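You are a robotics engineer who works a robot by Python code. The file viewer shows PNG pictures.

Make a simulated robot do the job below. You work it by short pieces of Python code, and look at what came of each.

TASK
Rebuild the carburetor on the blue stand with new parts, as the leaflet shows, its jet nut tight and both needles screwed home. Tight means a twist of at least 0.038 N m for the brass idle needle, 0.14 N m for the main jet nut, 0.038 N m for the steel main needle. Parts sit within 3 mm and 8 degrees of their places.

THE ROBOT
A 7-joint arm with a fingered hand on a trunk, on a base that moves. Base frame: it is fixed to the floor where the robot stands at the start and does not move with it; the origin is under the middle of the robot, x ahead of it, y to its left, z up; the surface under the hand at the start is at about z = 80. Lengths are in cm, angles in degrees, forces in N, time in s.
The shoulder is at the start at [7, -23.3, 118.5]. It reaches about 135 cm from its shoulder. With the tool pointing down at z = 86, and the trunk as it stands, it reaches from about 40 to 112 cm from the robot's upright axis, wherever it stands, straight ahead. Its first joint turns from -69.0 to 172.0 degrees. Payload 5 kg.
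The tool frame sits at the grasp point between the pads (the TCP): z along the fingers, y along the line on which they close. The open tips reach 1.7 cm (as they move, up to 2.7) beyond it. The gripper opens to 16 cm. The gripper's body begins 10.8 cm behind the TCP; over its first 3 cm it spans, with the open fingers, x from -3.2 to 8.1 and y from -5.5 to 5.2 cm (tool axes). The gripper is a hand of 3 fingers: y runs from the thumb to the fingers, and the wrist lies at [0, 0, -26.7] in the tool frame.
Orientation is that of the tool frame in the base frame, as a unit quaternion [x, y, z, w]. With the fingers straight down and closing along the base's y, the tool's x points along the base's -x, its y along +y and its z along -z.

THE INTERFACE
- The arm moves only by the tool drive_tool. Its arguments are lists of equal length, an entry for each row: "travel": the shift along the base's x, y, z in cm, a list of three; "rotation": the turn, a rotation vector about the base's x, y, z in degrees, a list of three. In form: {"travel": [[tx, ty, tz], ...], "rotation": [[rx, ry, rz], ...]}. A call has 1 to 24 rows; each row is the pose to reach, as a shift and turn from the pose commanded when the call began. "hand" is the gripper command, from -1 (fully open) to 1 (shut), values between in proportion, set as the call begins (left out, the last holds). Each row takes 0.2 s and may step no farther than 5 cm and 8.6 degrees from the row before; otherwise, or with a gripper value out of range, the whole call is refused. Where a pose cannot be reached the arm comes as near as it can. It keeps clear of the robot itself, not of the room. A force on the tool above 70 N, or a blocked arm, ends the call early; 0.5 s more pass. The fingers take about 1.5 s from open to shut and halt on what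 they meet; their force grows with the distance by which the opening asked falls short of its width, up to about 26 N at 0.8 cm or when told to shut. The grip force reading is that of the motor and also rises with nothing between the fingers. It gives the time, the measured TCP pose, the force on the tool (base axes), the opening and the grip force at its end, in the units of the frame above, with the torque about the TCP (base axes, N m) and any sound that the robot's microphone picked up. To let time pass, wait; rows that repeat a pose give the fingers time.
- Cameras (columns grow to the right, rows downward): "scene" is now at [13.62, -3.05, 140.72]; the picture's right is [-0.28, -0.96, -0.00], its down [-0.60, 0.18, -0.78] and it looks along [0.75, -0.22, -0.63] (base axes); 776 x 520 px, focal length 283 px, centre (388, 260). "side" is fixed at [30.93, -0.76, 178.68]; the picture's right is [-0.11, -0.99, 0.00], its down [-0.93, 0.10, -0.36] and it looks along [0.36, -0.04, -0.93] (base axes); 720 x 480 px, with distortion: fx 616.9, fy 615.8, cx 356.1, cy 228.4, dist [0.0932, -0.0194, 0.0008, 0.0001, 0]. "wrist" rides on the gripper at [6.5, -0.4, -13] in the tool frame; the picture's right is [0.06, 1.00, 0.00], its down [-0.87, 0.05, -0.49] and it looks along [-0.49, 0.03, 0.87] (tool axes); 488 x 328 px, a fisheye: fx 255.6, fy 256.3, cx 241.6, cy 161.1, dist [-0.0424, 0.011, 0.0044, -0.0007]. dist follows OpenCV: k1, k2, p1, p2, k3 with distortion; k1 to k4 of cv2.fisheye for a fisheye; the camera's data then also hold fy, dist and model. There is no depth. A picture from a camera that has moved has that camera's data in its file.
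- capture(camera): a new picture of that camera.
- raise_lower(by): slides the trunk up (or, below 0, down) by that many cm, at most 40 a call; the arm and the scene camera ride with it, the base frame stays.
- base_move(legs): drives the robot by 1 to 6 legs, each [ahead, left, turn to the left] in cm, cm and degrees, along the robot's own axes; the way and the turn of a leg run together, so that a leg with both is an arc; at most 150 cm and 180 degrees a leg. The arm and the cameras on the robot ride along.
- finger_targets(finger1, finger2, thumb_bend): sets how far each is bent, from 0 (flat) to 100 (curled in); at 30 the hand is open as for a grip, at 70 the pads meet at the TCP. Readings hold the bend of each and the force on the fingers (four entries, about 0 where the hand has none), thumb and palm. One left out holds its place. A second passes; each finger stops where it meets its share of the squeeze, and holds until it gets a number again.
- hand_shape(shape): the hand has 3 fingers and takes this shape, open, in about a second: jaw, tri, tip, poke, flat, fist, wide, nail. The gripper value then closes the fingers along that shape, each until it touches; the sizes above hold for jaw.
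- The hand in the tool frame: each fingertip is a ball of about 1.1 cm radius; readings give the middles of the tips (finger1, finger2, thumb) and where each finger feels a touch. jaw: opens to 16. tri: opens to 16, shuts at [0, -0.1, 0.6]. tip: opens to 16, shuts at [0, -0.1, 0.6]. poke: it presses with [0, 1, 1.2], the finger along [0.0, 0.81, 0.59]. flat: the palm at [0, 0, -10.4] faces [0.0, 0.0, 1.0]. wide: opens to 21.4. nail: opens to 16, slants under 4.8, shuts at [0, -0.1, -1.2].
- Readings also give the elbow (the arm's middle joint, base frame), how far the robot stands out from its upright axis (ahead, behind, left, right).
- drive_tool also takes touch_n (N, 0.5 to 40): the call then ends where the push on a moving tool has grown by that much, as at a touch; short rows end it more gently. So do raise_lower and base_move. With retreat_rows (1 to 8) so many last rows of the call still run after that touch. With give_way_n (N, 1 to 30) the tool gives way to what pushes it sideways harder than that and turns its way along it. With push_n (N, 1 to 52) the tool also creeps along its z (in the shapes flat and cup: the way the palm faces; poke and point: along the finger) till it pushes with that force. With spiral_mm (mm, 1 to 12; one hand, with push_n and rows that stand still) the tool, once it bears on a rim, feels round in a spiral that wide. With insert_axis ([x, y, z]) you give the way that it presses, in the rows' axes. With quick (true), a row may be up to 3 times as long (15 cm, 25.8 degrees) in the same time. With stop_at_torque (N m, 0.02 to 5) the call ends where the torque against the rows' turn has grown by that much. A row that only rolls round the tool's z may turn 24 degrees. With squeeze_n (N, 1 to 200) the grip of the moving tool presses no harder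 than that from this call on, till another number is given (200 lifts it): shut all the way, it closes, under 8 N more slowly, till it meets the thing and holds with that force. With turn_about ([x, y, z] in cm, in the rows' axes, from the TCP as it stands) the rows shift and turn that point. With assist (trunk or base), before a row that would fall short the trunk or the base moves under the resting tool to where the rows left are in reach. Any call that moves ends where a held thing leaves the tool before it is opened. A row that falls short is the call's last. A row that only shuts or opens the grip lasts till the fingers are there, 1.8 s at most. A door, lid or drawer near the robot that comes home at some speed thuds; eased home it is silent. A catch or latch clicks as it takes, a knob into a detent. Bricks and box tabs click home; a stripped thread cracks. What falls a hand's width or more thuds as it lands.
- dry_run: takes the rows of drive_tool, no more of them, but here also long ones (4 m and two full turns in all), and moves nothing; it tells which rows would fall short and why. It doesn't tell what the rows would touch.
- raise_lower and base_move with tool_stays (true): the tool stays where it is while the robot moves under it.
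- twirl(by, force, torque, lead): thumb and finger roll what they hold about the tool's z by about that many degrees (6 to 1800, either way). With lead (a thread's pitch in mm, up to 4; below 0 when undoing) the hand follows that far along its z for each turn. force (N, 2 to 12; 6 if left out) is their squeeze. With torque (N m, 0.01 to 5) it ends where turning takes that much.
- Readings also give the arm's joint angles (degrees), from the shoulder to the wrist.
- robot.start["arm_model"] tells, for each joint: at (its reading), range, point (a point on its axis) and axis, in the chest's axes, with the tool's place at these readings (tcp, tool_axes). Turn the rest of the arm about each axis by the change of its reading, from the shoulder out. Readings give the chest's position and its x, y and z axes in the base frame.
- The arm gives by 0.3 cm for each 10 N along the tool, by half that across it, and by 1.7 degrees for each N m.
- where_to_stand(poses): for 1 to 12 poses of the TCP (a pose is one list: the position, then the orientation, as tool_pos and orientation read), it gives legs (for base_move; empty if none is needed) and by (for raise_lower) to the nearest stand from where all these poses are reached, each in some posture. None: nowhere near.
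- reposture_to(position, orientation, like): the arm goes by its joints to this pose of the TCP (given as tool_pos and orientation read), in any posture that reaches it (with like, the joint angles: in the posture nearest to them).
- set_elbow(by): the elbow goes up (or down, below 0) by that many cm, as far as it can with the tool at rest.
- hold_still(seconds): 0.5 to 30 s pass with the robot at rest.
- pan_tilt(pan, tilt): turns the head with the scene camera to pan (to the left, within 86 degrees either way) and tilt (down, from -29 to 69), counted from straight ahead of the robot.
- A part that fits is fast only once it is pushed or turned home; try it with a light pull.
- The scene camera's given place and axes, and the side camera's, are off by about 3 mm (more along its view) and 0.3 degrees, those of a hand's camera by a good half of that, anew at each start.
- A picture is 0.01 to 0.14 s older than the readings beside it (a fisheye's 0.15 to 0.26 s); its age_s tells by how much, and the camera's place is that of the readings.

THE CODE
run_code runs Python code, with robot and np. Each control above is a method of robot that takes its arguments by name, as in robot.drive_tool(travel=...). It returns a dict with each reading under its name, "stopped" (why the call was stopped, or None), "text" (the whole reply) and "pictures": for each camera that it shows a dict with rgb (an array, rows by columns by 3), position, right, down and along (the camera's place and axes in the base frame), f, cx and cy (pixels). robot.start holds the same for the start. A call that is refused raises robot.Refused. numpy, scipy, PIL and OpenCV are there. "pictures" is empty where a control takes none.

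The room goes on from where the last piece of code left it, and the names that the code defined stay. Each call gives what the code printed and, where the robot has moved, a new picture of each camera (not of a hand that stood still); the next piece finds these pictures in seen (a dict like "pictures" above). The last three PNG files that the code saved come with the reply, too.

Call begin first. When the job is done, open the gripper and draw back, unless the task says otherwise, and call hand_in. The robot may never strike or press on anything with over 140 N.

Request:
begin()

```text
The code runs in /workdir/runs/start0.
time: 0.0
tool_pos: [59.48, -36.15, 115.47]
orientation: [0.0, 1.0, 0.0, 0.0]
wrist_force: [0.0, -1.2, -0.4]
torque: [-0.03, 0.0, 0.01]
finger_gap: 16.0
gripper_force: 0.0
shape: jaw
bend: [30.0, 30.0, 30.0]
finger forces: [0.0, 0.1, 0.1, 0.1, 0.1, 0.1]
fingertips: [[1.5, 8.98, 0.71], [-1.51, 8.99, 0.74], [0.03, -9.29, 0.46]]
joint angles: [-13.7, 141.3, 26.3, 120.8, -62.6, 42.7, 60.5]
elbow: [20.99, -57.29, 161.38]
trunk travel left (down, up): [-57.5, 36.5]
robot x, y, heading: [-0.25, -0.29, 0.1]
stands out: [65.9, 28.0, 28.0, 67.7]
chest position: [0.23, -0.45, 118.43]
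chest axes: [[1.0, 0.0, -0.0028], [0.0, 1.0, 0.0044], [0.0028, -0.0044, 1.0]]
head pan, tilt: [-16.5, 38.8]
at 0 s; pictures: scene, wrist, side
```

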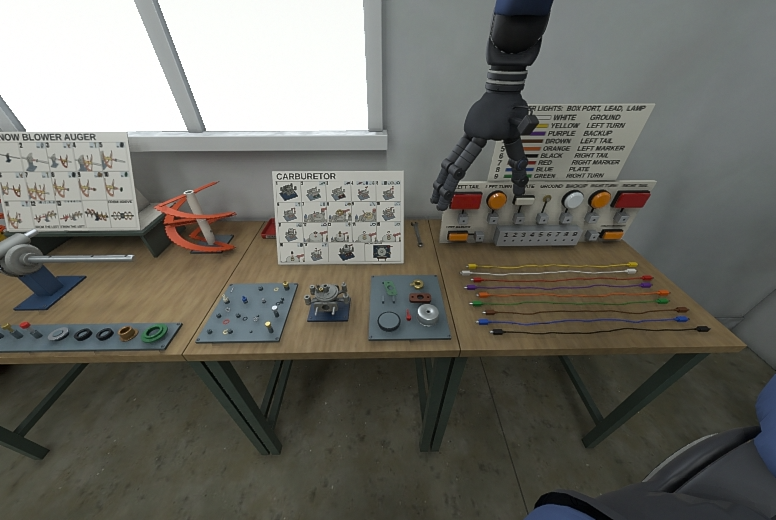

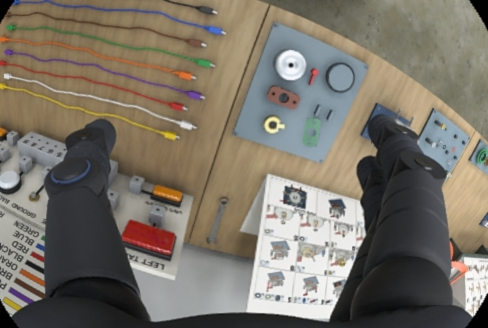

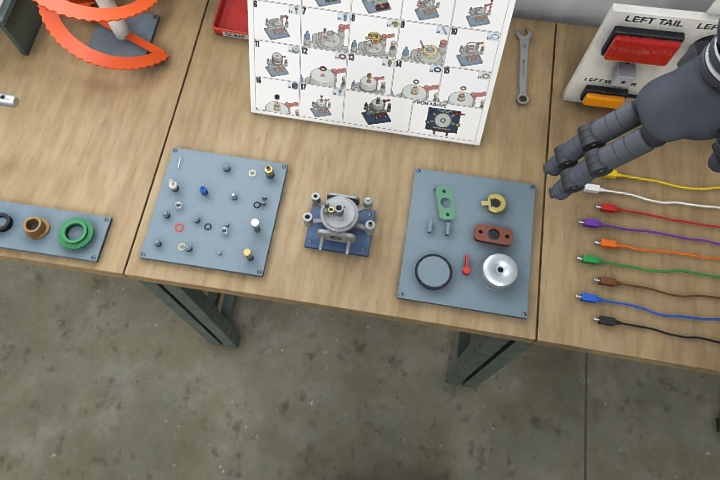

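```python
import pprint, os
from PIL import Image
s=robot.start
for k,v in s.items():
    if k not in('pictures','text'): print(k, v)
for c,p in s['pictures'].items():
    print(c,{k:(v if k!='rgb' else v.shape) for k,v in p.items()})
def crop(p,x0,y0,x1,y1,sc,name):
    im=Image.fromarray(p['rgb'] if isinstance(p,dict) else p).crop((x0,y0,x1,y1)).resize((int((x1-x0)*sc),int((y1-y0)*sc)),Image.BICUBIC); im.save(name)
crop(s['pictures']['side'],120,120,560,340,3,'a.png')
crop(s['pictures']['side'],230,0,530,150,4,'b.png')
print(os.getcwd(), os.listdir('.'))
```

```text
stopped None
time 0.0
tool_pos [59.48, -36.15, 115.47]
orientation [0.0, 1.0, 0.0, 0.0]
wrist_force [0.0, -1.2, -0.4]
torque [-0.03, 0.0, 0.01]
finger_gap 16.0
gripper_force 0.0
shape jaw
bend [30.0, 30.0, 30.0]
finger forces [0.0, 0.1, 0.1, 0.1, 0.1, 0.1]
fingertips [[1.5, 8.98, 0.71], [-1.51, 8.99, 0.74], [0.03, -9.29, 0.46]]
joint angles [-13.7, 141.3, 26.3, 120.8, -62.6, 42.7, 60.5]
elbow [20.99, -57.29, 161.38]
trunk travel left (down, up) [-57.5, 36.5]
robot x, y, heading [-0.25, -0.29, 0.1]
stands out [65.9, 28.0, 28.0, 67.7]
chest position [0.23, -0.45, 118.43]
chest axes [[1.0, 0.0, -0.0028], [0.0, 1.0, 0.0044], [0.0028, -0.0044, 1.0]]
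head pan, tilt [-16.5, 38.8]
arm_model {'at': [-13.7, 141.3, 26.27, 120.8, -62.56, 42.66, 60.48], 'range': [[-66.0, 170.0], [-23.0, 147.0], [-147.0, 147.0], [2.0, 144.0], [-84.0, 84.0], [-115.0, 115.0], [-172.0, 172.0]], 'point': [[6.67, -14.01, 0.13], [6.67, -22.8, 0.17], [9.75, -33.28, 13.0], [20.46, -56.42, 43.16], [53.02, -31.67, 31.29], [58.6, -34.87, 24.42], [58.63, -34.92, 18.92]], 'axis': [[0.0, -1.0, 0.0044], [-0.9722, 0.001, 0.2341], [0.1827, -0.6219, 0.7615], [-0.299, 0.7027, 0.6456], [0.6365, -0.3572, 0.6836], [0.4932, 0.8699, -0.0046], [0.0048, -0.0081, -1.0]], 'slides': [False, False, False, False, False, False, False], 'tcp': [58.73, -35.09, -2.26], 'tool_axes': [[-1.0, 0.0006, -0.0048], [0.0006, 1.0, -0.0081], [0.0048, -0.0081, -1.0]]}
scene {'position': array([ 13.62,  -3.05, 140.72]), 'right': array([-0.2841, -0.9588, -0.0034]), 'down': array([-0.6024,  0.1813, -0.7773]), 'along': array([ 0.7459, -0.2188, -0.6291]), 'f': 282.8, 'cx': 388.0, 'cy': 260.0, 'age_s': 0.022, 'rgb': (520, 776, 3)}
wrist {'position': array([ 52.8 , -36.52, 128.51]), 'right': array([-0.0618,  0.9981,  0.001 ]), 'down': array([0.8695, 0.0533, 0.491 ]), 'along': array([ 0.49  ,  0.0312, -0.8712]), 'f': 255.6, 'cx': 241.6, 'cy': 161.1, 'fy': 256.3, 'dist': array([-0.0424,  0.011 ,  0.0044, -0.0007]), 'model': 'fisheye', 'age_s': 0.173, 'rgb': (328, 488, 3)}
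side {'position': array([ 30.93,  -0.76, 178.68]), 'right': array([-0.1087, -0.9941,  0.    ]), 'down': array([-0.9257,  0.1012, -0.3644]), 'along': array([ 0.3623, -0.0396, -0.9312]), 'f': 616.9, 'cx': 356.1, 'cy': 228.4, 'fy': 615.8, 'dist': array([ 0.0932, -0.0194,  0.0008,  0.0001,  0.    ]), 'model': 'radial', 'age_s': 0.105, 'rgb': (480, 720, 3)}
/workdir/runs/start0 ['now.json', '.link', '.new', 'a.png', '.mark', '.shown', 'printed.txt', 'pics', 'b.png']
at 0 s; pictures: a.png, b.png
```

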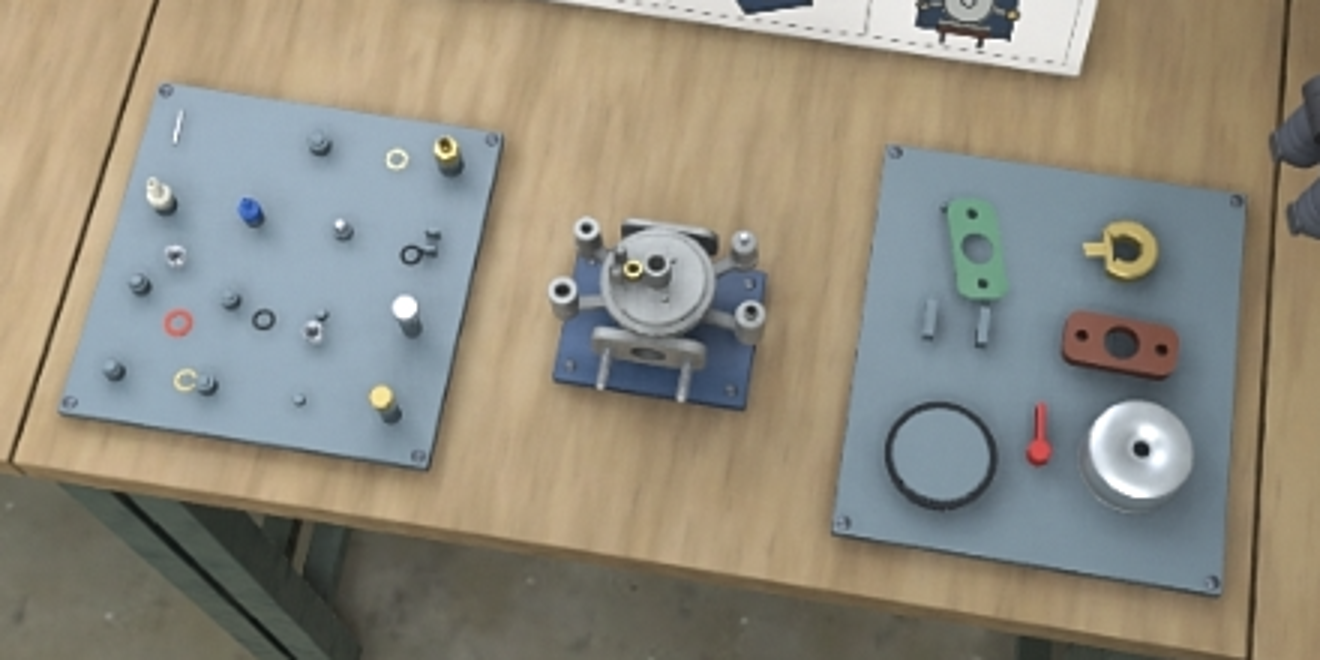

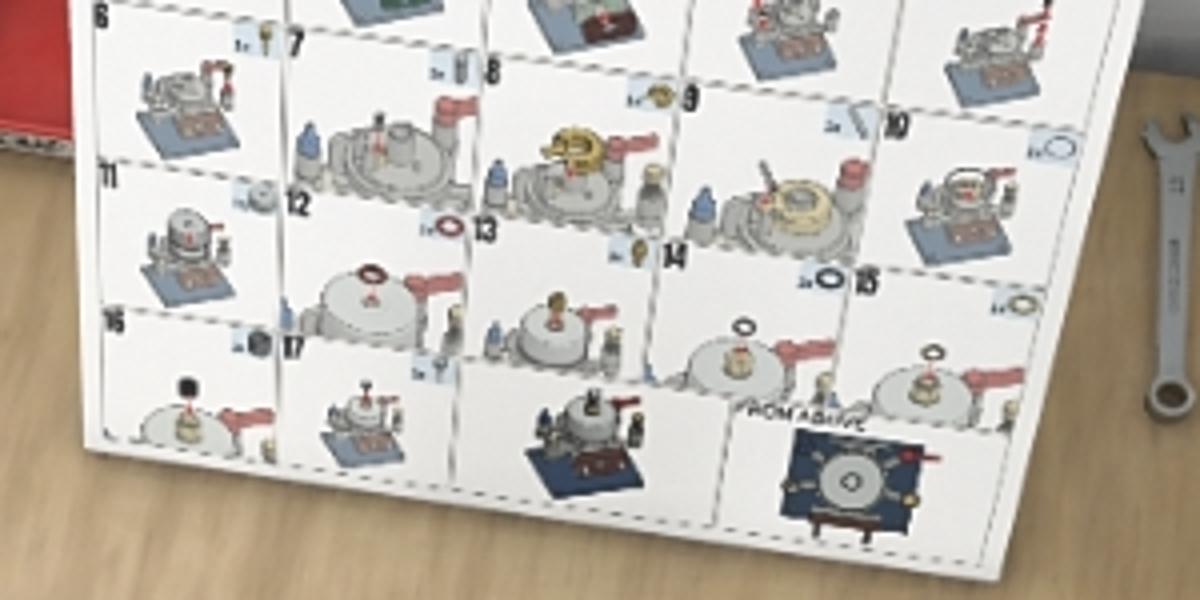

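```python
lib = r'''
import numpy as np, cv2, pickle, os
from PIL import Image, ImageDraw
from scipy.spatial.transform import Rotation as Rot
np.set_printoptions(precision=3, suppress=True, linewidth=150)
def Kof(p): return np.array([[p['f'],0,p['cx']],[0,p.get('fy',p['f']),p['cy']],[0,0,1.]])
def Rof(p): return np.array([p['right'],p['down'],p['along']]).T
def ray(p,u,v):
    pt=np.array([[[u,v]]],float)
    if p.get('model')=='fisheye': n=cv2.fisheye.undistortPoints(pt,Kof(p),np.array(p['dist'],float))[0,0]
    elif p.get('model')=='radial': n=cv2.undistortPoints(pt,Kof(p),np.array(p['dist'],float))[0,0]
    else: n=np.array([(u-p['cx'])/p['f'],(v-p['cy'])/p['f']])
    d=Rof(p)@np.array([n[0],n[1],1.]); return d/np.linalg.norm(d)
def hit(p,u,v,z):
    d=ray(p,u,v); o=np.array(p['position']); return o+d*(z-o[2])/d[2]
def proj(p,P):
    P=np.asarray(P,float); sh=P.shape
    c=(P.reshape(-1,3)-p['position'])@Rof(p)
    if p.get('model')=='fisheye':
        r=np.hypot(c[:,0],c[:,1])+1e-12; th=np.arctan2(r,c[:,2]); k=p['dist']
        td=th*(1+k[0]*th**2+k[1]*th**4+k[2]*th**6+k[3]*th**8)
        x=td*c[:,0]/r; y=td*c[:,1]/r
    else:
        x=c[:,0]/c[:,2]; y=c[:,1]/c[:,2]
        if p.get('model')=='radial':
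            k1,k2,p1,p2,k3=p['dist']; r2=x*x+y*y; g=1+k1*r2+k2*r2**2+k3*r2**3
            x,y=x*g+2*p1*x*y+p2*(r2+2*x*x), y*g+p1*(r2+2*y*y)+2*p2*x*y
    out=np.stack([x*p['f']+p['cx'],y*p.get('fy',p['f'])+p['cy']],1)
    return out.reshape(sh[:-1]+(2,))
def tri(obs):
    A=np.zeros((3,3));b=np.zeros(3)
    for p,u,v in obs:
        d=ray(p,u,v);M=np.eye(3)-np.outer(d,d);A+=M;b+=M@p['position']
    X=np.linalg.solve(A,b)
    return X,[np.round(proj(p,X)-[u,v],1).tolist() for p,u,v in obs]
def crop(p,x0,y0,x1,y1,sc,name=None):
    im=Image.fromarray(p['rgb'] if isinstance(p,dict) else p).crop((x0,y0,x1,y1)).resize((int((x1-x0)*sc),int((y1-y0)*sc)),Image.BICUBIC)
    if name: im.save(name)
    return im
def plane(p,O,ex,ey,w,h,ppc):
    # picture of the plane through O (picture centre), ex to the right, ey downward; w,h cm
    W=int(w*ppc);H=int(h*ppc)
    a=(np.arange(W)-W/2)/ppc;b=(np.arange(H)-H/2)/ppc
    P=np.array(O,float)+a[None,:,None]*np.array(ex,float)+b[:,None,None]*np.array(ey,float)
    uv=proj(p,P).astype(np.float32)
    return cv2.remap(p['rgb'],uv[...,0],uv[...,1],cv2.INTER_CUBIC)
'''
open('lib.py','w').write(lib); exec(lib)
S=s['pictures']['side']; C=s['pictures']['scene']
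for n,(u,v) in dict(Ltl=(175,150),Ltr=(285,166),Lbl=(143,254),Lbr=(260,272),Rtl=(418,171),Rtr=(533,187),Rbl=(401,294),Rbr=(525,314),leafbl=(251,112),leafbr=(480,144)).items(): print(n,hit(S,u,v,80.3))
print(tri([(S,251,112),(C,277.5,264)]),tri([(S,480,144),(C,404,263)]))
print(tri([(S,143,254),(C,199,339)]),tri([(S,525,314),(C,446,336)]))
print('carb',tri([(S,339,208),(C,327,286)]))
print(ray(C,272,171),ray(C,403,171))
```

```text
Ltl [87.702 25.567 80.3  ]
Ltr [82.459  6.337 80.3  ]
Lbl [68.515 30.881 80.3  ]
Lbr [63.196 11.78  80.3  ]
Rtl [ 78.906 -17.053  80.3  ]
Rtr [ 73.584 -36.475  80.3  ]
Rbl [ 56.893 -11.011  80.3  ]
Rbr [ 51.511 -30.379  80.3  ]
leafbl [94.196 11.762 80.3  ]
leafbr [ 83.032 -28.887  80.3  ]
(array([94.453, 11.928, 79.873]), [[-0.6, 0.1], [0.3, -0.1]]) (array([ 83.77 , -29.313,  78.901]), [[0.1, -0.0], [-0.1, 0.0]])
(array([68.522, 30.821, 80.33 ]), [[0.3, -0.2], [-0.2, 0.1]]) (array([ 51.716, -30.102,  79.835]), [[-2.7, -0.4], [1.7, -0.2]])
carb (array([69.852, -2.487, 88.361]), [[1.3, -0.2], [-0.8, 0.2]])
[ 0.935  0.104 -0.34 ] [ 0.877 -0.311 -0.366]
at 0 s; pictures: none, as the robot has not moved
```

```python
ang=np.radians(-15.35); e1=np.array([np.cos(ang),np.sin(ang),0]); e2=np.array([-np.sin(ang),np.cos(ang),0]); ez=np.array([0,0,1.])
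BL=np.array([94.3,11.85,80.1]); BR=np.array([83.1,-28.95,80.1])
for B,(u,v) in((BL,(272,171)),(BR,(403.5,171))):
    d=ray(C,u,v); t=((B-C['position'])@e2)/(d@e2); P=C['position']+t*d; print(P,(P-B)@e1,P[2]-80)
# top edge is 42.3 long:
d1=ray(C,272,171);d2=ray(C,403.5,171)
from scipy.optimize import least_squares
r=least_squares(lambda t:(t[0]*d1-t[1]*d2)-(BL-BR),[100,100]); print(r.x,r.fun, C['position']+r.x[0]*d1-BL, C['position']+r.x[1]*d2-BR)
lib2 = r'''
last=robot.start
def pose():
    return np.array(last['tool_pos'],float),Rot.from_quat(last['orientation'])
def brief(r):
    print('t',r['time'],'pos',r['tool_pos'],'F',r['wrist_force'],'T',r['torque'],'gap',r['finger_gap'],'gf',r['gripper_force'],'stop',r['stopped'],*(['snd',r['sound']] if r.get('sound') else []))
'''
exec(lib2)
print(robot.hold_still(seconds=0.5)['text'])
```

```text
[109.565   7.66  105.782] 15.830042627525344 25.78240461886277
[ 96.382 -32.596 106.113] 13.773031177706564 26.113028821304198
[102.313  96.152] [ 0.157 -0.048  0.415] [14.933 -4.228 25.803] [14.777 -4.18  25.388]
time: 0.5
tool_pos: [59.48, -36.13, 115.46]
orientation: [0.0, 1.0, 0.001, 0.0]
wrist_force: [-0.1, 0.3, 0.3]
mean force: [0.41, 0.19, 0.07]
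torque: [-0.02, 0.03, -0.02]
finger_gap: 16.0
gripper_force: 0.0
shape: jaw
bend: [30.0, 30.0, 30.0]
finger forces: [0.1, 0.0, 0.0, 0.0, 0.0, 0.0]
fingertips: [[1.5, 8.98, 0.71], [-1.51, 8.99, 0.74], [0.03, -9.29, 0.46]]
joint angles: [-13.7, 141.3, 26.3, 120.8, -62.5, 42.7, 60.5]
elbow: [20.99, -57.29, 161.38]
trunk travel left (down, up): [-57.5, 36.5]
robot x, y, heading: [-0.25, -0.29, 0.1]
stands out: [65.9, 28.0, 28.0, 67.7]
chest position: [0.23, -0.45, 118.43]
chest axes: [[1.0, 0.0, -0.0028], [0.0, 1.0, 0.0044], [0.0028, -0.0044, 1.0]]
head pan, tilt: [-16.5, 38.8]
at 1 s; pictures: scene, wrist, side
```

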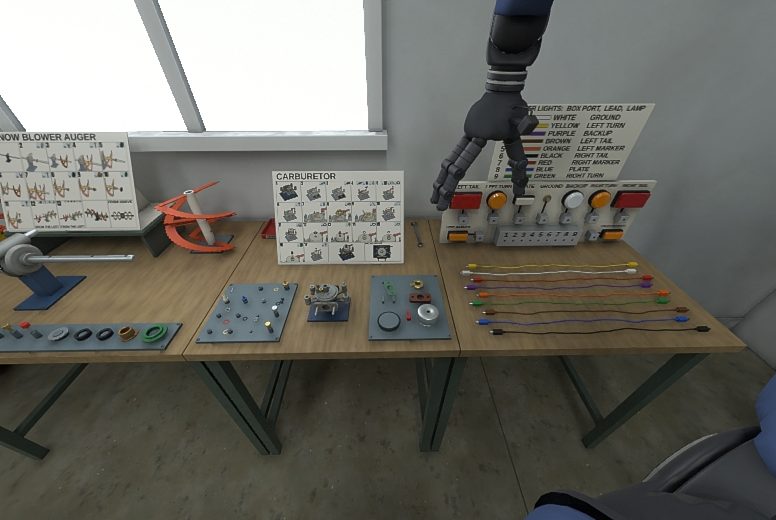

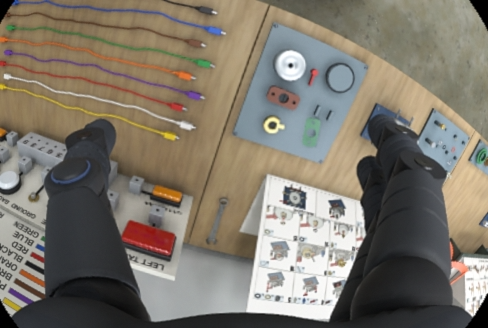

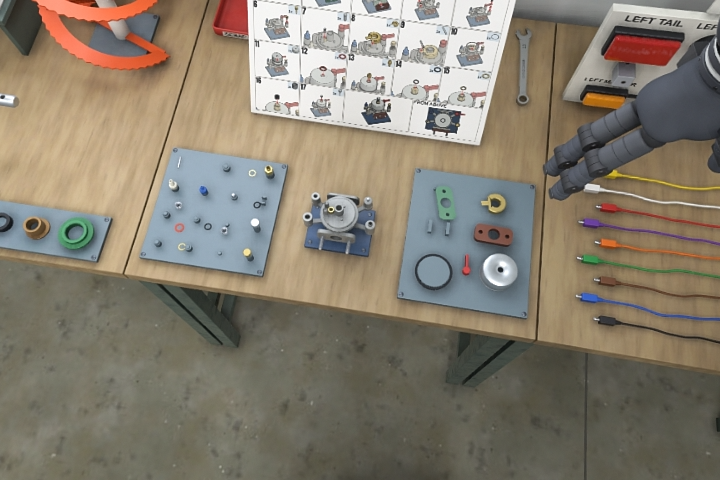

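```python
lib2 = r'''
ang=np.radians(-15.35); e1=np.array([np.cos(ang),np.sin(ang),0]); e2=np.array([-np.sin(ang),np.cos(ang),0]); ez=np.array([0,0,1.])
R0=Rot.from_quat([0,1,0,0])
def ori(yaw=0,tilt=0,roll=0):
    # yaw relative to the bench; tilt: fingers lean ahead
    return Rot.from_euler('z',np.degrees(ang)+yaw,degrees=True)*Rot.from_euler('y',-tilt,degrees=True)*Rot.from_euler('x',roll,degrees=True)*R0
def pose():
    return np.array(last['tool_pos'],float),Rot.from_quat(last['orientation'])
def brief(r):
    ex={k:r[k] for k in r if 'sound' in k or 'hear' in k}
    print('t',r['time'],'pos',r['tool_pos'],'F',r['wrist_force'],'T',r['torque'],'gap',r['finger_gap'],'gf',r['gripper_force'],'stop',r['stopped'],ex or '')
def call(name,**kw):
    global last
    r=getattr(robot,name)(**kw)
    if 'tool_pos' in r: last=r
    return r
def rows_to(P,R=None,step=4.0,rstep=8.0,nmin=1):
    p,q=pose()
    d=np.array(P,float)-p
    rv=np.zeros(3) if R is None else (R*q.inv()).as_rotvec(degrees=True)
    n=int(max(nmin,np.ceil(np.linalg.norm(d)/step),np.ceil(np.linalg.norm(rv)/rstep)))
    return [(d*(i+1)/n).tolist() for i in range(n)],[(rv*(i+1)/n).tolist() for i in range(n)]
def go(P,R=None,step=4.0,rstep=8.0,quiet=False,**kw):
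    for it in range(6):
        T,W=rows_to(P,R,step,rstep)
        r=call('drive_tool',travel=T[:24],rotation=W[:24],**kw)
        if len(T)<=24 or r['stopped']: break
    p,q=pose()
    er=0 if R is None else (R*q.inv()).magnitude()*57.3
    if not quiet or r['stopped'] or np.linalg.norm(p-P)>0.3 or er>1.5: brief(r); print('   err',p-np.array(P),round(er,2))
    return r
def dry(P,R):
    p,q=pose()
    T,W=rows_to(P,R,10,20)
    return robot.dry_run(travel=T,rotation=W)['text']
CAM=np.array([6.5,-0.4,-13.])
PICS={}
def cap(name=None,cam='wrist',wait=0):
    if wait: call('hold_still',seconds=wait)
    r=robot.capture(camera=cam); p=r['pictures'][cam]
    p=dict(p); p['tool']=(np.array(last['tool_pos']),np.array(last['orientation']))
    if name: PICS[name]=p
    return p
'''
open('lib2.py','w').write(lib2); exec(lib2)
last=robot.hold_still(seconds=0.5)
lu=0.5*e1+0.866*ez; ln=-0.866*e1+0.5*ez
def leafpt(a,b): return BL-a*e2+b*lu   # a from left, b from the bottom
def leafpose(a,b,dist=21,tilt=30):
    R=ori(0,tilt); al=R.apply([-0.49,0.03,0.87]); cam=leafpt(a,b)-dist*al
    return cam-R.apply(CAM),R
P,R=leafpose(33,21)
print(P); print(dry(P,R))
for a,b,t in[(9,21,30),(9,8,20),(33,8,20)]:
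    P,R=leafpose(a,b,21,t); print(P,dry(P,R))
```

```text
[ 89.923 -21.408 100.955]
every row is in reach
fingertips at the last pose, as now bent (base frame): [[91.2, -12.3, 99.7], [93.7, -13.0, 101.2], [87.5, -30.2, 100.7]]
[ 96.276   1.736 100.955] would fall short: row 4, 5, 6 (row 4: joint 2, 5 at its end (1 is at the shoulder); short by 5.9 cm and 4.0 degrees; another posture of the arm reaches the last pose; with assist the robot looks for a place from which the rows are in reach)
fingertips at the last pose, as now bent (base frame): [[97.5, 10.8, 99.7], [100.0, 10.1, 101.2], [93.8, -7.0, 100.7]]
[90.541  3.31  90.684] would fall short: row 4, 5, 6 (row 4: joint 1, 2, 5 at its end (1 is at the shoulder); short by 5.7 cm and 3.0 degrees; another posture of the arm reaches the last pose; with assist the robot looks for a place from which the rows are in reach)
fingertips at the last pose, as now bent (base frame): [[91.6, 12.5, 89.7], [94.3, 11.7, 90.7], [88.0, -5.4, 90.4]]
[ 84.188 -19.834  90.684] every row is in reach
fingertips at the last pose, as now bent (base frame): [[85.2, -10.7, 89.7], [87.9, -11.4, 90.7], [81.7, -28.6, 90.4]]
at 1 s; pictures: scene, wrist, side
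```

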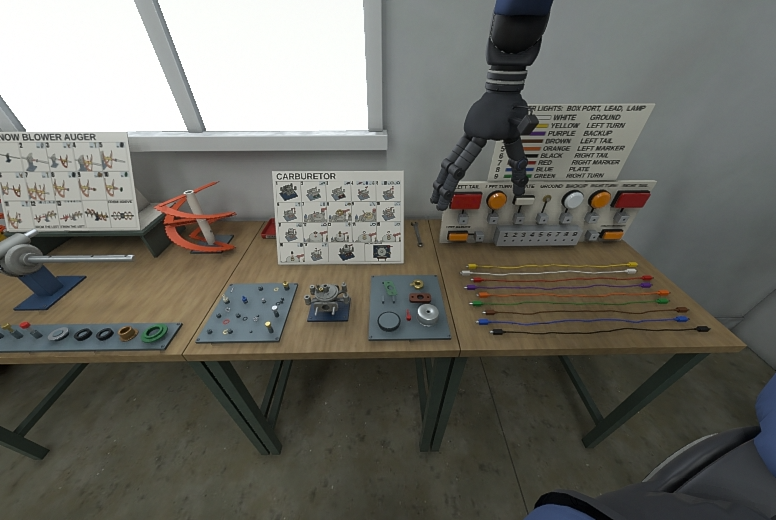

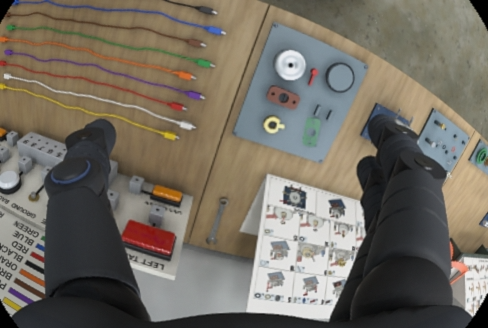

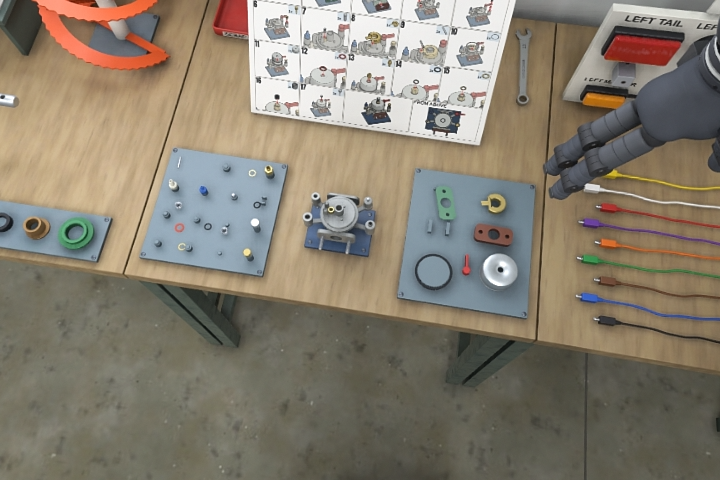

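```python
AM=robot.start['arm_model']
jp=np.array(AM['point']);ja=np.array(AM['axis']);ja/=np.linalg.norm(ja,axis=1)[:,None];jat=np.array(AM['at']);jr=np.array(AM['range'])
TA=np.array(AM['tool_axes']).T
def rodr(a,t):
    K=np.array([[0,-a[2],a[1]],[a[2],0,-a[0]],[-a[1],a[0],0]]);return np.eye(3)+np.sin(t)*K+(1-np.cos(t))*K@K
def fk(q,jac=False):
    Rm=np.eye(3);t=np.zeros(3);ps=[];ax=[]
    for i in range(7):
        ps.append(Rm@jp[i]+t);ax.append(Rm@ja[i])
        Ri=rodr(ja[i],np.radians(q[i]-jat[i])); t=t+Rm@(jp[i]-Ri@jp[i]); Rm=Rm@Ri
    P=Rm@np.array(AM['tcp'])+t
    if jac: return P,Rm@TA,np.array(ps),np.array(ax)
    return P,Rm@TA
def ik(P,Rm,q0,it=60):
    q=np.array(q0,float); mid=jr.mean(1); half=(jr[:,1]-jr[:,0])/2
    for k in range(it):
        p,R,ps,ax=fk(q,True)
        e=np.r_[(P-p)/30,Rot.from_matrix(Rm@R.T).as_rotvec()]
        J=np.vstack([np.cross(ax,p-ps).T/30,ax.T])
        Ji=J.T@np.linalg.inv(J@J.T+1e-4*np.eye(6))
        x=(q-mid)/half; g=-np.sign(x)*np.abs(x)**5*0.15*(k<it-8)
        dq=Ji@e+(np.eye(7)-Ji@J)@g
        dq*=min(1,0.3/ (np.abs(dq).max()+1e-9))
        q=np.clip(q+np.degrees(dq),jr[:,0],jr[:,1])
    return q,np.linalg.norm(e),np.min(np.minimum(q-jr[:,0],jr[:,1]-q))
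CB=np.array([69.85,-2.5,88.])
print('table edge',hit(S,125,272,80)@e1,hit(S,537,340,80)@e1,'carb',CB@e1,CB@e2)
pts=[CB+[0,0,2],np.array([85,23,82.]),np.array([68,27,82.]),np.array([55,-27,84.]),np.array([72,-29,83.])]
import time
t0=time.time()
for hd in(-15,):
  for back in(62,70):
    for left in(0,15,25):
      for dz in(-10,0,15,30):
        ch=CB-back*e1+left*e2; ch[2]=118.43+dz
        Rc=Rot.from_euler('z',hd,degrees=True)
        out=[]
        for P in pts:
            q,e,m=ik(Rc.inv().apply(P-ch),(Rc.inv()*ori(0)).as_matrix(),jat,40); out.append(int(m) if e<0.01 else -99)
            if P is pts[0]: qq=q
        print(hd,back,left,dz,out,np.round(qq))
print(time.time()-t0)
```

```text
table edge 54.48804135802572 53.89688051106831 carb 68.02001219192923 16.079503767523356
-15 62 0 -10 [-99, -99, -99, 8, 2] [-58. 147.  72. 119. -71.  24.  95.]
-15 62 0 0 [-99, -99, -99, 9, 2] [-66. 147.  71. 120. -71.  14.  96.]
-15 62 0 15 [-99, -99, -99, 2, -99] [-66. 147.  58. 119. -59.   2.  96.]
-15 62 0 30 [-99, -99, -99, -99, -99] [-66. 147.  47. 116. -47.  -7.  94.]
-15 62 15 -10 [0, -99, -99, 13, 10] [-44. 147.  52. 124. -61.  26.  85.]
-15 62 15 0 [-99, -99, -99, 13, 10] [-53. 147.  50. 125. -58.  16.  86.]
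-15 62 15 15 [-99, -99, -99, 11, 2] [-66. 147.  48. 122. -54.   2.  84.]
-15 62 15 30 [-99, -99, -99, -99, -99] [-66. 147.  37. 116. -41.  -6.  83.]
-15 62 25 -10 [6, -99, -99, 19, 14] [-38. 140.  42. 125. -60.  26.  75.]
-15 62 25 0 [6, -99, -99, 20, 14] [-47. 141.  40. 126. -56.  16.  77.]
-15 62 25 15 [3, -99, -99, 18, 5] [-60. 143.  36. 123. -48.   3.  76.]
-15 62 25 30 [-99, -99, -99, -99, -99] [-66. 147.  28. 116. -35.  -5.  74.]
-15 70 0 -10 [-99, -99, -99, 8, -99] [-61. 147.  71. 108. -74.  24.  85.]
-15 70 0 0 [-99, -99, -99, 7, -99] [-66. 147.  69. 109. -71.  15.  87.]
-15 70 0 15 [-99, -99, -99, 1, -99] [-66. 147.  57. 109. -58.   7.  88.]
-15 70 0 30 [-99, -99, -99, -99, -99] [-66. 147.  47. 107. -46.  -1.  88.]
-15 70 15 -10 [-99, -99, -99, 16, 6] [-50. 147.  54. 113. -65.  27.  77.]
-15 70 15 0 [-99, -99, -99, 16, 6] [-58. 147.  53. 114. -62.  18.  78.]
-15 70 15 15 [-99, -99, -99, 8, -99] [-66. 147.  48. 111. -55.   7.  78.]
-15 70 15 30 [-99, -99, -99, -99, -99] [-66. 147.  38. 107. -41.   0.  78.]
-15 70 25 -10 [3, -99, -99, 19, 9] [-43. 144.  43. 114. -61.  28.  69.]
-15 70 25 0 [3, -99, -99, 21, 9] [-50. 144.  41. 115. -57.  19.  71.]
-15 70 25 15 [1, -99, -99, 12, 0] [-63. 146.  38. 112. -49.   9.  71.]
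-15 70 25 30 [-99, -99, -99, -99, -99] [-66. 147.  30. 106. -36.   2.  71.]
2.0136682987213135
at 1 s; pictures: none, as the robot has not moved
```

```python
rng=np.random.default_rng(0)
t0=time.time()
Rc=Rot.from_euler('z',-15,degrees=True)
for back,left,dz in[(65,25,0),(65,25,25),(65,45,0),(65,45,-10),(55,45,0)]:
    ch=CB-back*e1+left*e2; ch[2]=118.43+dz
    sols=[]
    for k in range(14):
        q0=jat if k==0 else jr[:,0]+rng.random(7)*(jr[:,1]-jr[:,0])
        q,e,m=ik(Rc.inv().apply(pts[0]-ch),(Rc.inv()*ori(0)).as_matrix(),q0,70)
        if e<0.01 and not any(np.abs(q-s_).max()<25 for s_ in sols):
            sols.append(q)
            out=[]
            for P in pts[1:]:
                q2,e2_,m2=ik(Rc.inv().apply(P-ch),(Rc.inv()*ori(0)).as_matrix(),q,40); out.append(int(m2) if e2_<0.01 else -99)
            print(back,left,dz,np.round(q),int(m),out,'elbow',np.round(fk(q,True)[2][3]+[0,0,ch[2]]))
print(time.time()-t0)
```

```text
65 25 0 [-48. 142.  40. 122. -56.  17.  74.] 5 [-99, -99, 23, 13] elbow [ 42. -56. 147.]
65 25 0 [ 118.   46. -119.  121.  -74.   13.   71.] 10 [16, 18, -99, 6] elbow [ 44. -61. 137.]
65 25 25 [  85.   47. -107.  112.  -72.  -10.   64.] 12 [16, 16, 17, 16] elbow [ 47. -62. 140.]
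65 45 0 [-37. 131.  21. 116. -56.  19.  53.] 16 [-99, 0, 29, 18] elbow [ 32. -64. 147.]
65 45 0 [ 120.   64. -121.  114.  -82.   11.   48.] 2 [13, 11, -99, 2] elbow [ 31. -72. 131.]
65 45 0 [123. -17. 123. 116.  57.  19.  86.] 5 [-99, -99, 24, 21] elbow [ 54.  -9. 146.]
65 45 -10 [-28. 133.  21. 115. -61.  28.  51.] 14 [-99, 2, 23, 16] elbow [ 28. -63. 142.]
65 45 -10 [131. -18. 122. 115.  59.  28.  87.] 4 [-99, -99, 24, 21] elbow [ 49.  -8. 143.]
65 45 -10 [ 135.   61. -128.  113.  -84.   20.   47.] 0 [12, 10, -99, -99] elbow [ 30. -70. 128.]
55 45 0 [-26. 126.  14. 128. -57.  15.  56.] 15 [-99, -99, 29, 25] elbow [ 25. -68. 147.]
55 45 0 [ 136.   70. -135.  127.  -80.   11.   53.] 4 [13, -99, -99, -99] elbow [ 24. -74. 133.]
55 45 0 [125. -18. 122. 128.  55.  15.  74.] 5 [-99, -99, 26, 23] elbow [ 52.  -9. 148.]
2.2918477058410645
at 1 s; pictures: none, as the robot has not moved
```

```python
qB=np.array([85,47,-107,112,-72,-10,64.])
tests=[(p,ori(0)) for p in pts]+[leafpose(9,21),leafpose(33,8,21,20),(CB-5*e1+[0,0,-2],ori(0,45)),(CB-5*e1+[0,0,-2],ori(0,80))]
t0=time.time()
for back in(58,66,74):
  for left in(10,20,30):
    for dz in(10,22,34):
        ch=CB-back*e1+left*e2; ch[2]=118.43+dz
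        out=[]
        for P,R in tests:
            q,e,m=ik(Rc.inv().apply(P-ch),(Rc.inv()*R).as_matrix(),qB,36); out.append(int(m) if e<0.01 else -99)
            if P is pts[0]: qq=q
        print(back,left,dz,out,np.round(qq))
print(time.time()-t0)
```

```text
58 10 10 [14, 16, 17, 6, 10, 15, 14, -99, -99] [ 106.   33. -115.  127.  -69.    2.   92.]
58 10 22 [15, 15, 15, 13, 15, 15, 18, -99, -99] [  93.   32. -114.  121.  -69.   -9.   87.]
58 10 34 [16, 15, 14, 21, 20, 17, 25, 19, -99] [  79.   32. -111.  113.  -68.  -19.   79.]
58 20 10 [12, 16, 17, 4, 9, 15, 14, -99, -99] [ 106.   44. -115.  128.  -72.    1.   82.]
58 20 22 [13, 16, 16, 14, 15, 16, 20, 5, -99] [  92.   44. -113.  123.  -70.  -11.   77.]
58 20 34 [15, 16, 15, 25, 22, 20, 29, -99, -99] [  77.   43. -109.  115.  -68.  -20.   69.]
58 30 10 [8, 16, 12, 4, 7, 14, 15, -99, 3] [ 106.   56. -115.  128.  -75.    0.   70.]
58 30 22 [11, 16, 15, 17, 15, 17, 23, 5, 9] [  90.   56. -111.  122.  -72.  -11.   65.]
58 30 34 [16, 17, 16, 28, 23, 23, 33, 18, 11] [  74.   54. -105.  114.  -68.  -20.   58.]
66 10 10 [14, 15, 17, 8, 11, 15, 15, 4, -99] [ 106.   31. -115.  116.  -69.    5.   83.]
66 10 22 [15, 15, 16, 13, 15, 17, 19, 1, -99] [  93.   31. -113.  111.  -69.   -5.   79.]
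66 10 34 [16, 15, 15, 20, 20, 20, 26, 12, -99] [  80.   31. -110.  103.  -67.  -14.   72.]
66 20 10 [12, 16, 17, 6, 10, 16, 16, 2, -99] [ 106.   42. -115.  118.  -71.    4.   74.]
66 20 22 [14, 16, 16, 14, 15, 18, 21, 11, -99] [  92.   41. -112.  113.  -70.   -6.   70.]
66 20 34 [16, 16, 16, 23, 21, 23, 29, 23, -99] [  78.   40. -108.  105.  -67.  -15.   63.]
66 30 10 [9, 15, 16, 4, 9, 16, 16, 2, 8] [ 106.   52. -115.  117.  -74.    3.   64.]
66 30 22 [12, 16, 16, 15, 15, 19, 23, 11, 12] [  91.   51. -111.  112.  -71.   -7.   60.]
66 30 34 [16, 17, 17, 25, 22, 26, 32, 23, 13] [  76.   50. -105.  104.  -67.  -14.   53.]
74 10 10 [14, 14, 16, 9, 12, 16, 16, 10, 3] [ 105.   29. -115.  104.  -69.    8.   75.]
74 10 22 [15, 14, 15, 14, 15, 18, 21, 21, 2] [  92.   29. -112.  100.  -69.   -1.   71.]
74 10 34 [16, 15, 15, 20, 19, 23, 27, 30, 3] [  80.   28. -108.   92.  -67.   -9.   64.]
74 20 10 [12, 15, 16, 8, 11, 17, 17, 11, 4] [ 105.   38. -115.  106.  -71.    7.   67.]
74 20 22 [14, 15, 16, 14, 15, 20, 22, 18, -99] [  92.   38. -112.  101.  -70.   -2.   63.]
74 20 34 [16, 16, 16, 21, 20, 26, 29, 29, -99] [  79.   37. -107.   94.  -67.  -10.   57.]
74 30 10 [10, 15, 16, 6, 10, 17, 17, 11, 15] [ 105.   47. -116.  105.  -73.    6.   58.]
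74 30 22 [13, 15, 16, 15, 15, 21, 24, 19, 15] [  91.   46. -110.  101.  -70.   -3.   54.]
74 30 34 [17, 17, 17, 23, 21, 28, 32, 29, 16] [  78.   45. -105.   93.  -67.  -10.   48.]
2.6353776454925537
at 1 s; pictures: none, as the robot has not moved
```

```python
r=call('pan_tilt',pan=70,tilt=60); brief(r)
print(CB-68*e1+28*e2)
```

```text
t 3.0 pos [59.5, -36.13, 115.47] F [0.8, 0.8, -0.7] T [-0.02, -0.01, 0.0] gap 16.0 gf 0.1 stop None 
[11.688 42.502 88.   ]
at 3 s; pictures: scene, wrist, side
```

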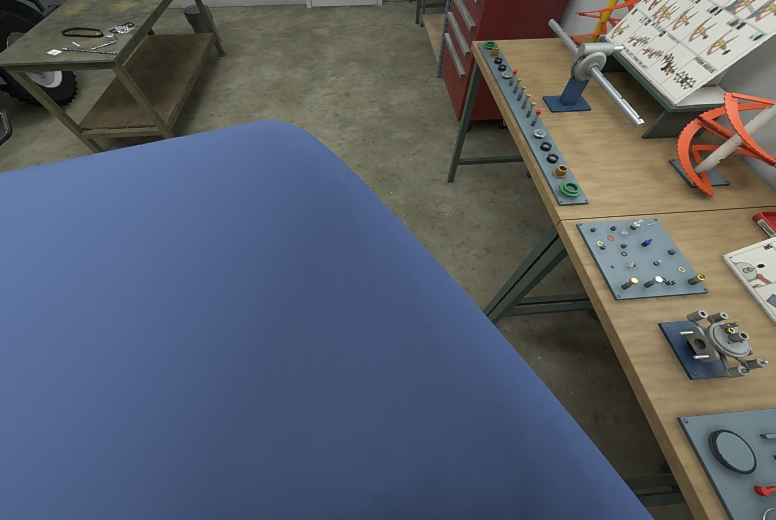

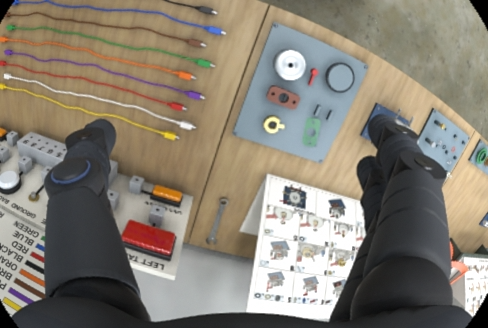

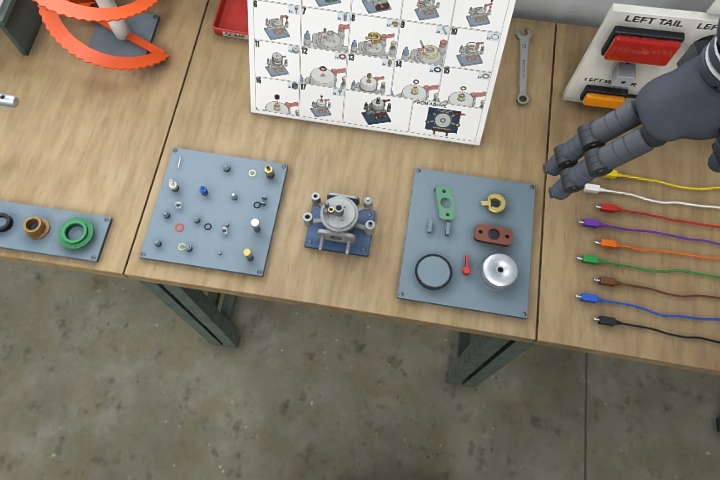

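```python
r=call('pan_tilt',pan=-20,tilt=45)
d=np.array([11.7+0.25,42.5+0.29,0])
r=call('base_move',legs=[[0,0,-15.4],[float(d@e1),float(d@e2),0]]); print(r['text'])
```

```text
time: 8.7
tool_pos: [59.33, -8.49, 115.42]
orientation: [0.133, 0.991, 0.002, 0.0]
wrist_force: [-0.7, -0.5, -0.8]
torque: [0.03, 0.04, -0.02]
finger_gap: 16.01
gripper_force: 0.0
shape: jaw
bend: [30.0, 30.0, 30.0]
finger forces: [0.0, 0.0, 0.0, 0.0, 0.1, 0.0]
fingertips: [[1.43, 8.87, 0.58], [-1.56, 9.02, 0.64], [0.03, -9.29, 0.46]]
joint angles: [-13.7, 141.2, 26.2, 120.7, -62.6, 42.7, 60.3]
elbow: [16.78, -18.36, 161.11]
trunk travel left (down, up): [-57.5, 36.5]
robot x, y, heading: [11.97, 41.78, -15.1]
stands out: [65.9, 28.0, 28.0, 67.9]
chest position: [11.96, 41.33, 118.41]
chest axes: [[0.9648, -0.263, -0.0028], [0.263, 0.9648, 0.0054], [0.0013, -0.0059, 1.0]]
head pan, tilt: [-20.0, 45.0]
at 9 s; pictures: scene, wrist, side
```

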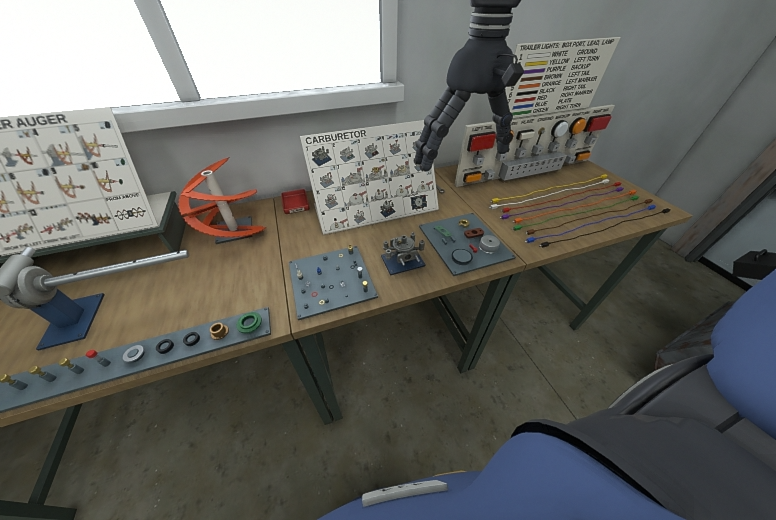

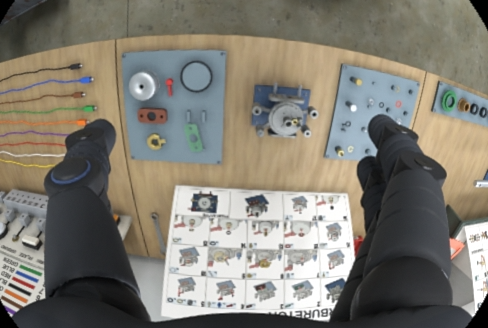

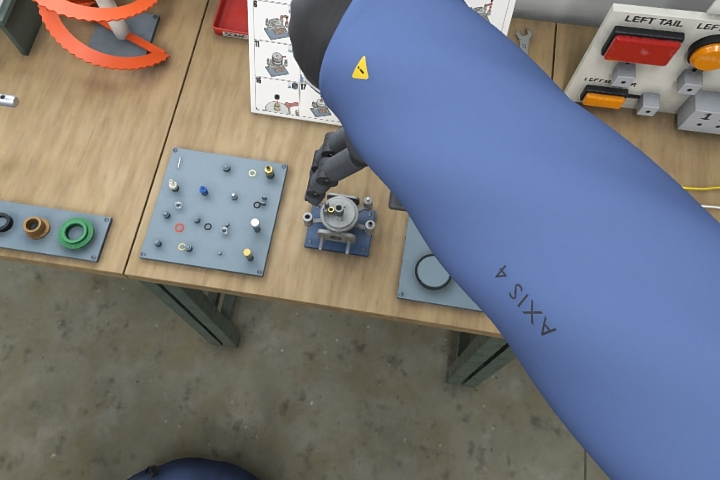

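```python
r=call('raise_lower',by=28,tool_stays=True); brief(r); print(r['joint angles'],r['elbow'])
def chest():
    return np.array(last['chest position']),np.array(last['chest axes']).T
def ikw(P,R,q0=None):
    c,A=chest()
    return ik(A.T@(np.array(P)-c),A.T@R.as_matrix(),qB if q0 is None else q0)
P=np.array([64,-2,115.]); q,e,m=ikw(P,ori(0)); print(q,e,m)
r=call('reposture_to',position=P.tolist(),orientation=ori(0).as_quat().tolist(),like=q.tolist()); print(r['text'])
```

```text
t 13.5 pos [59.29, -8.35, 115.38] F [1.2, 0.9, -0.5] T [0.03, 0.02, -0.01] gap 16.01 gf 0.0 stop None 
[-37.6, 136.8, 23.0, 128.1, -49.5, 13.6, 68.1] [29.96, -25.72, 177.64]
[ 115.842   51.083 -117.971  124.513  -74.96     8.944   70.764] 5.414904913592685e-16 9.040308937749373
time: 26.8
tool_pos: [64.0, -2.13, 115.05]
orientation: [0.132, 0.991, 0.001, 0.0]
wrist_force: [-0.7, -0.3, -0.1]
torque: [0.0, 0.03, 0.0]
finger_gap: 16.01
gripper_force: 0.0
shape: jaw
bend: [30.0, 30.0, 30.0]
finger forces: [0.0, 0.1, 0.0, 0.0, 0.0, 0.1]
fingertips: [[1.43, 8.87, 0.58], [-1.56, 9.02, 0.64], [0.03, -9.29, 0.46]]
joint angles: [120.2, 49.3, -123.6, 125.3, -71.1, 9.7, 71.8]
elbow: [34.89, -30.59, 164.29]
trunk travel left (down, up): [-85.5, 8.5]
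robot x, y, heading: [11.96, 41.73, -15.1]
stands out: [67.4, 28.0, 28.0, 74.1]
chest position: [12.01, 41.36, 146.63]
chest axes: [[0.9647, -0.2632, -0.0039], [0.2632, 0.9647, 0.0046], [0.0026, -0.0054, 1.0]]
head pan, tilt: [-20.0, 45.0]
at 27 s; pictures: scene, wrist, side
```

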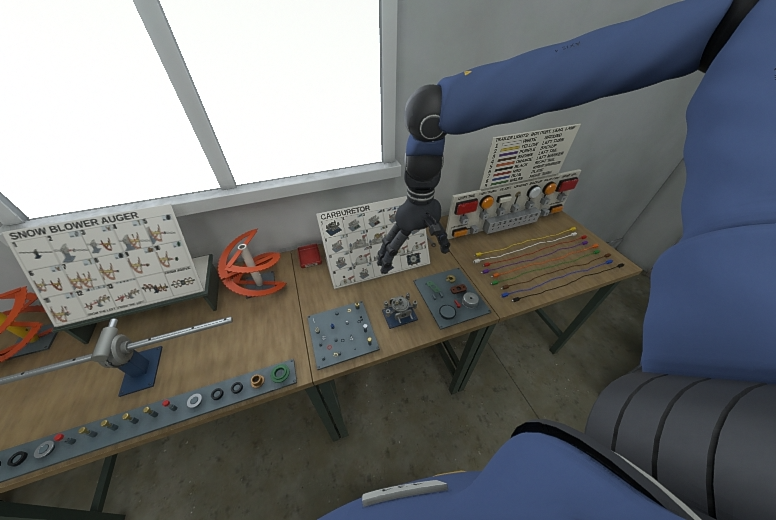

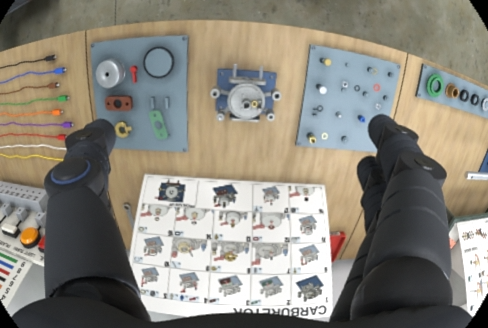

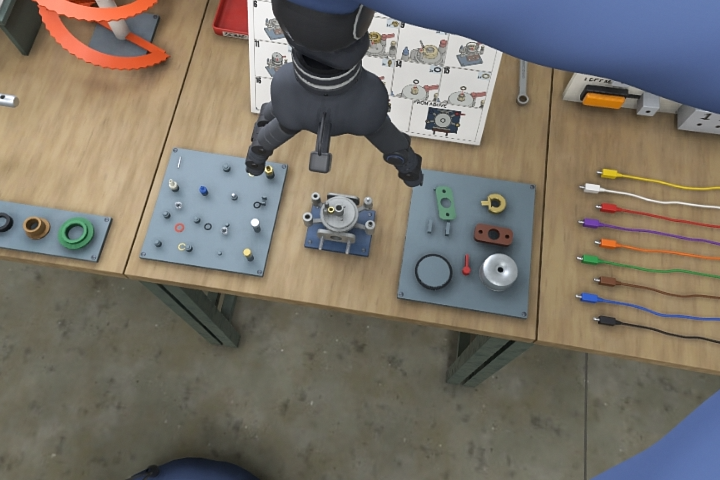

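```python
for i,a in enumerate((8.7,21,33.3)):
    P,R=leafpose(a,20.5,20.5,30)
    if i==0: go(P+5*ln,R)
    go(P,R); p=cap(f'L{i}',wait=0.5)
    Image.fromarray(plane(p,leafpt(a,20.5),-e2,-lu,20,16,60)).save(f'l{i}.png')
```

```text
t 28.9 pos [92.33, 3.28, 102.62] F [0.2, 0.3, 0.1] T [0.05, -0.06, -0.02] gap 16.01 gf 0.1 stop None 
   err [-0.027  0.141 -0.148] 0.49
t 29.7 pos [96.54, 2.0, 100.46] F [-0.4, 0.1, -0.1] T [0.05, 0.0, 0.01] gap 16.01 gf 0.0 stop None 
   err [0.007 0.008 0.192] 0.16
t 31.4 pos [93.02, -9.94, 100.03] F [-1.0, 0.3, -0.1] T [0.02, 0.01, 0.02] gap 16.01 gf 0.1 stop None 
   err [-0.257 -0.071 -0.238] 0.22
t 33.8 pos [90.02, -21.86, 100.53] F [1.2, 0.7, 0.0] T [0.02, 0.03, 0.03] gap 16.01 gf 0.1 stop None 
   err [-0.001 -0.13   0.262] 0.14
at 34 s; pictures: scene, wrist, side, l0.png, l1.png, l2.png
```

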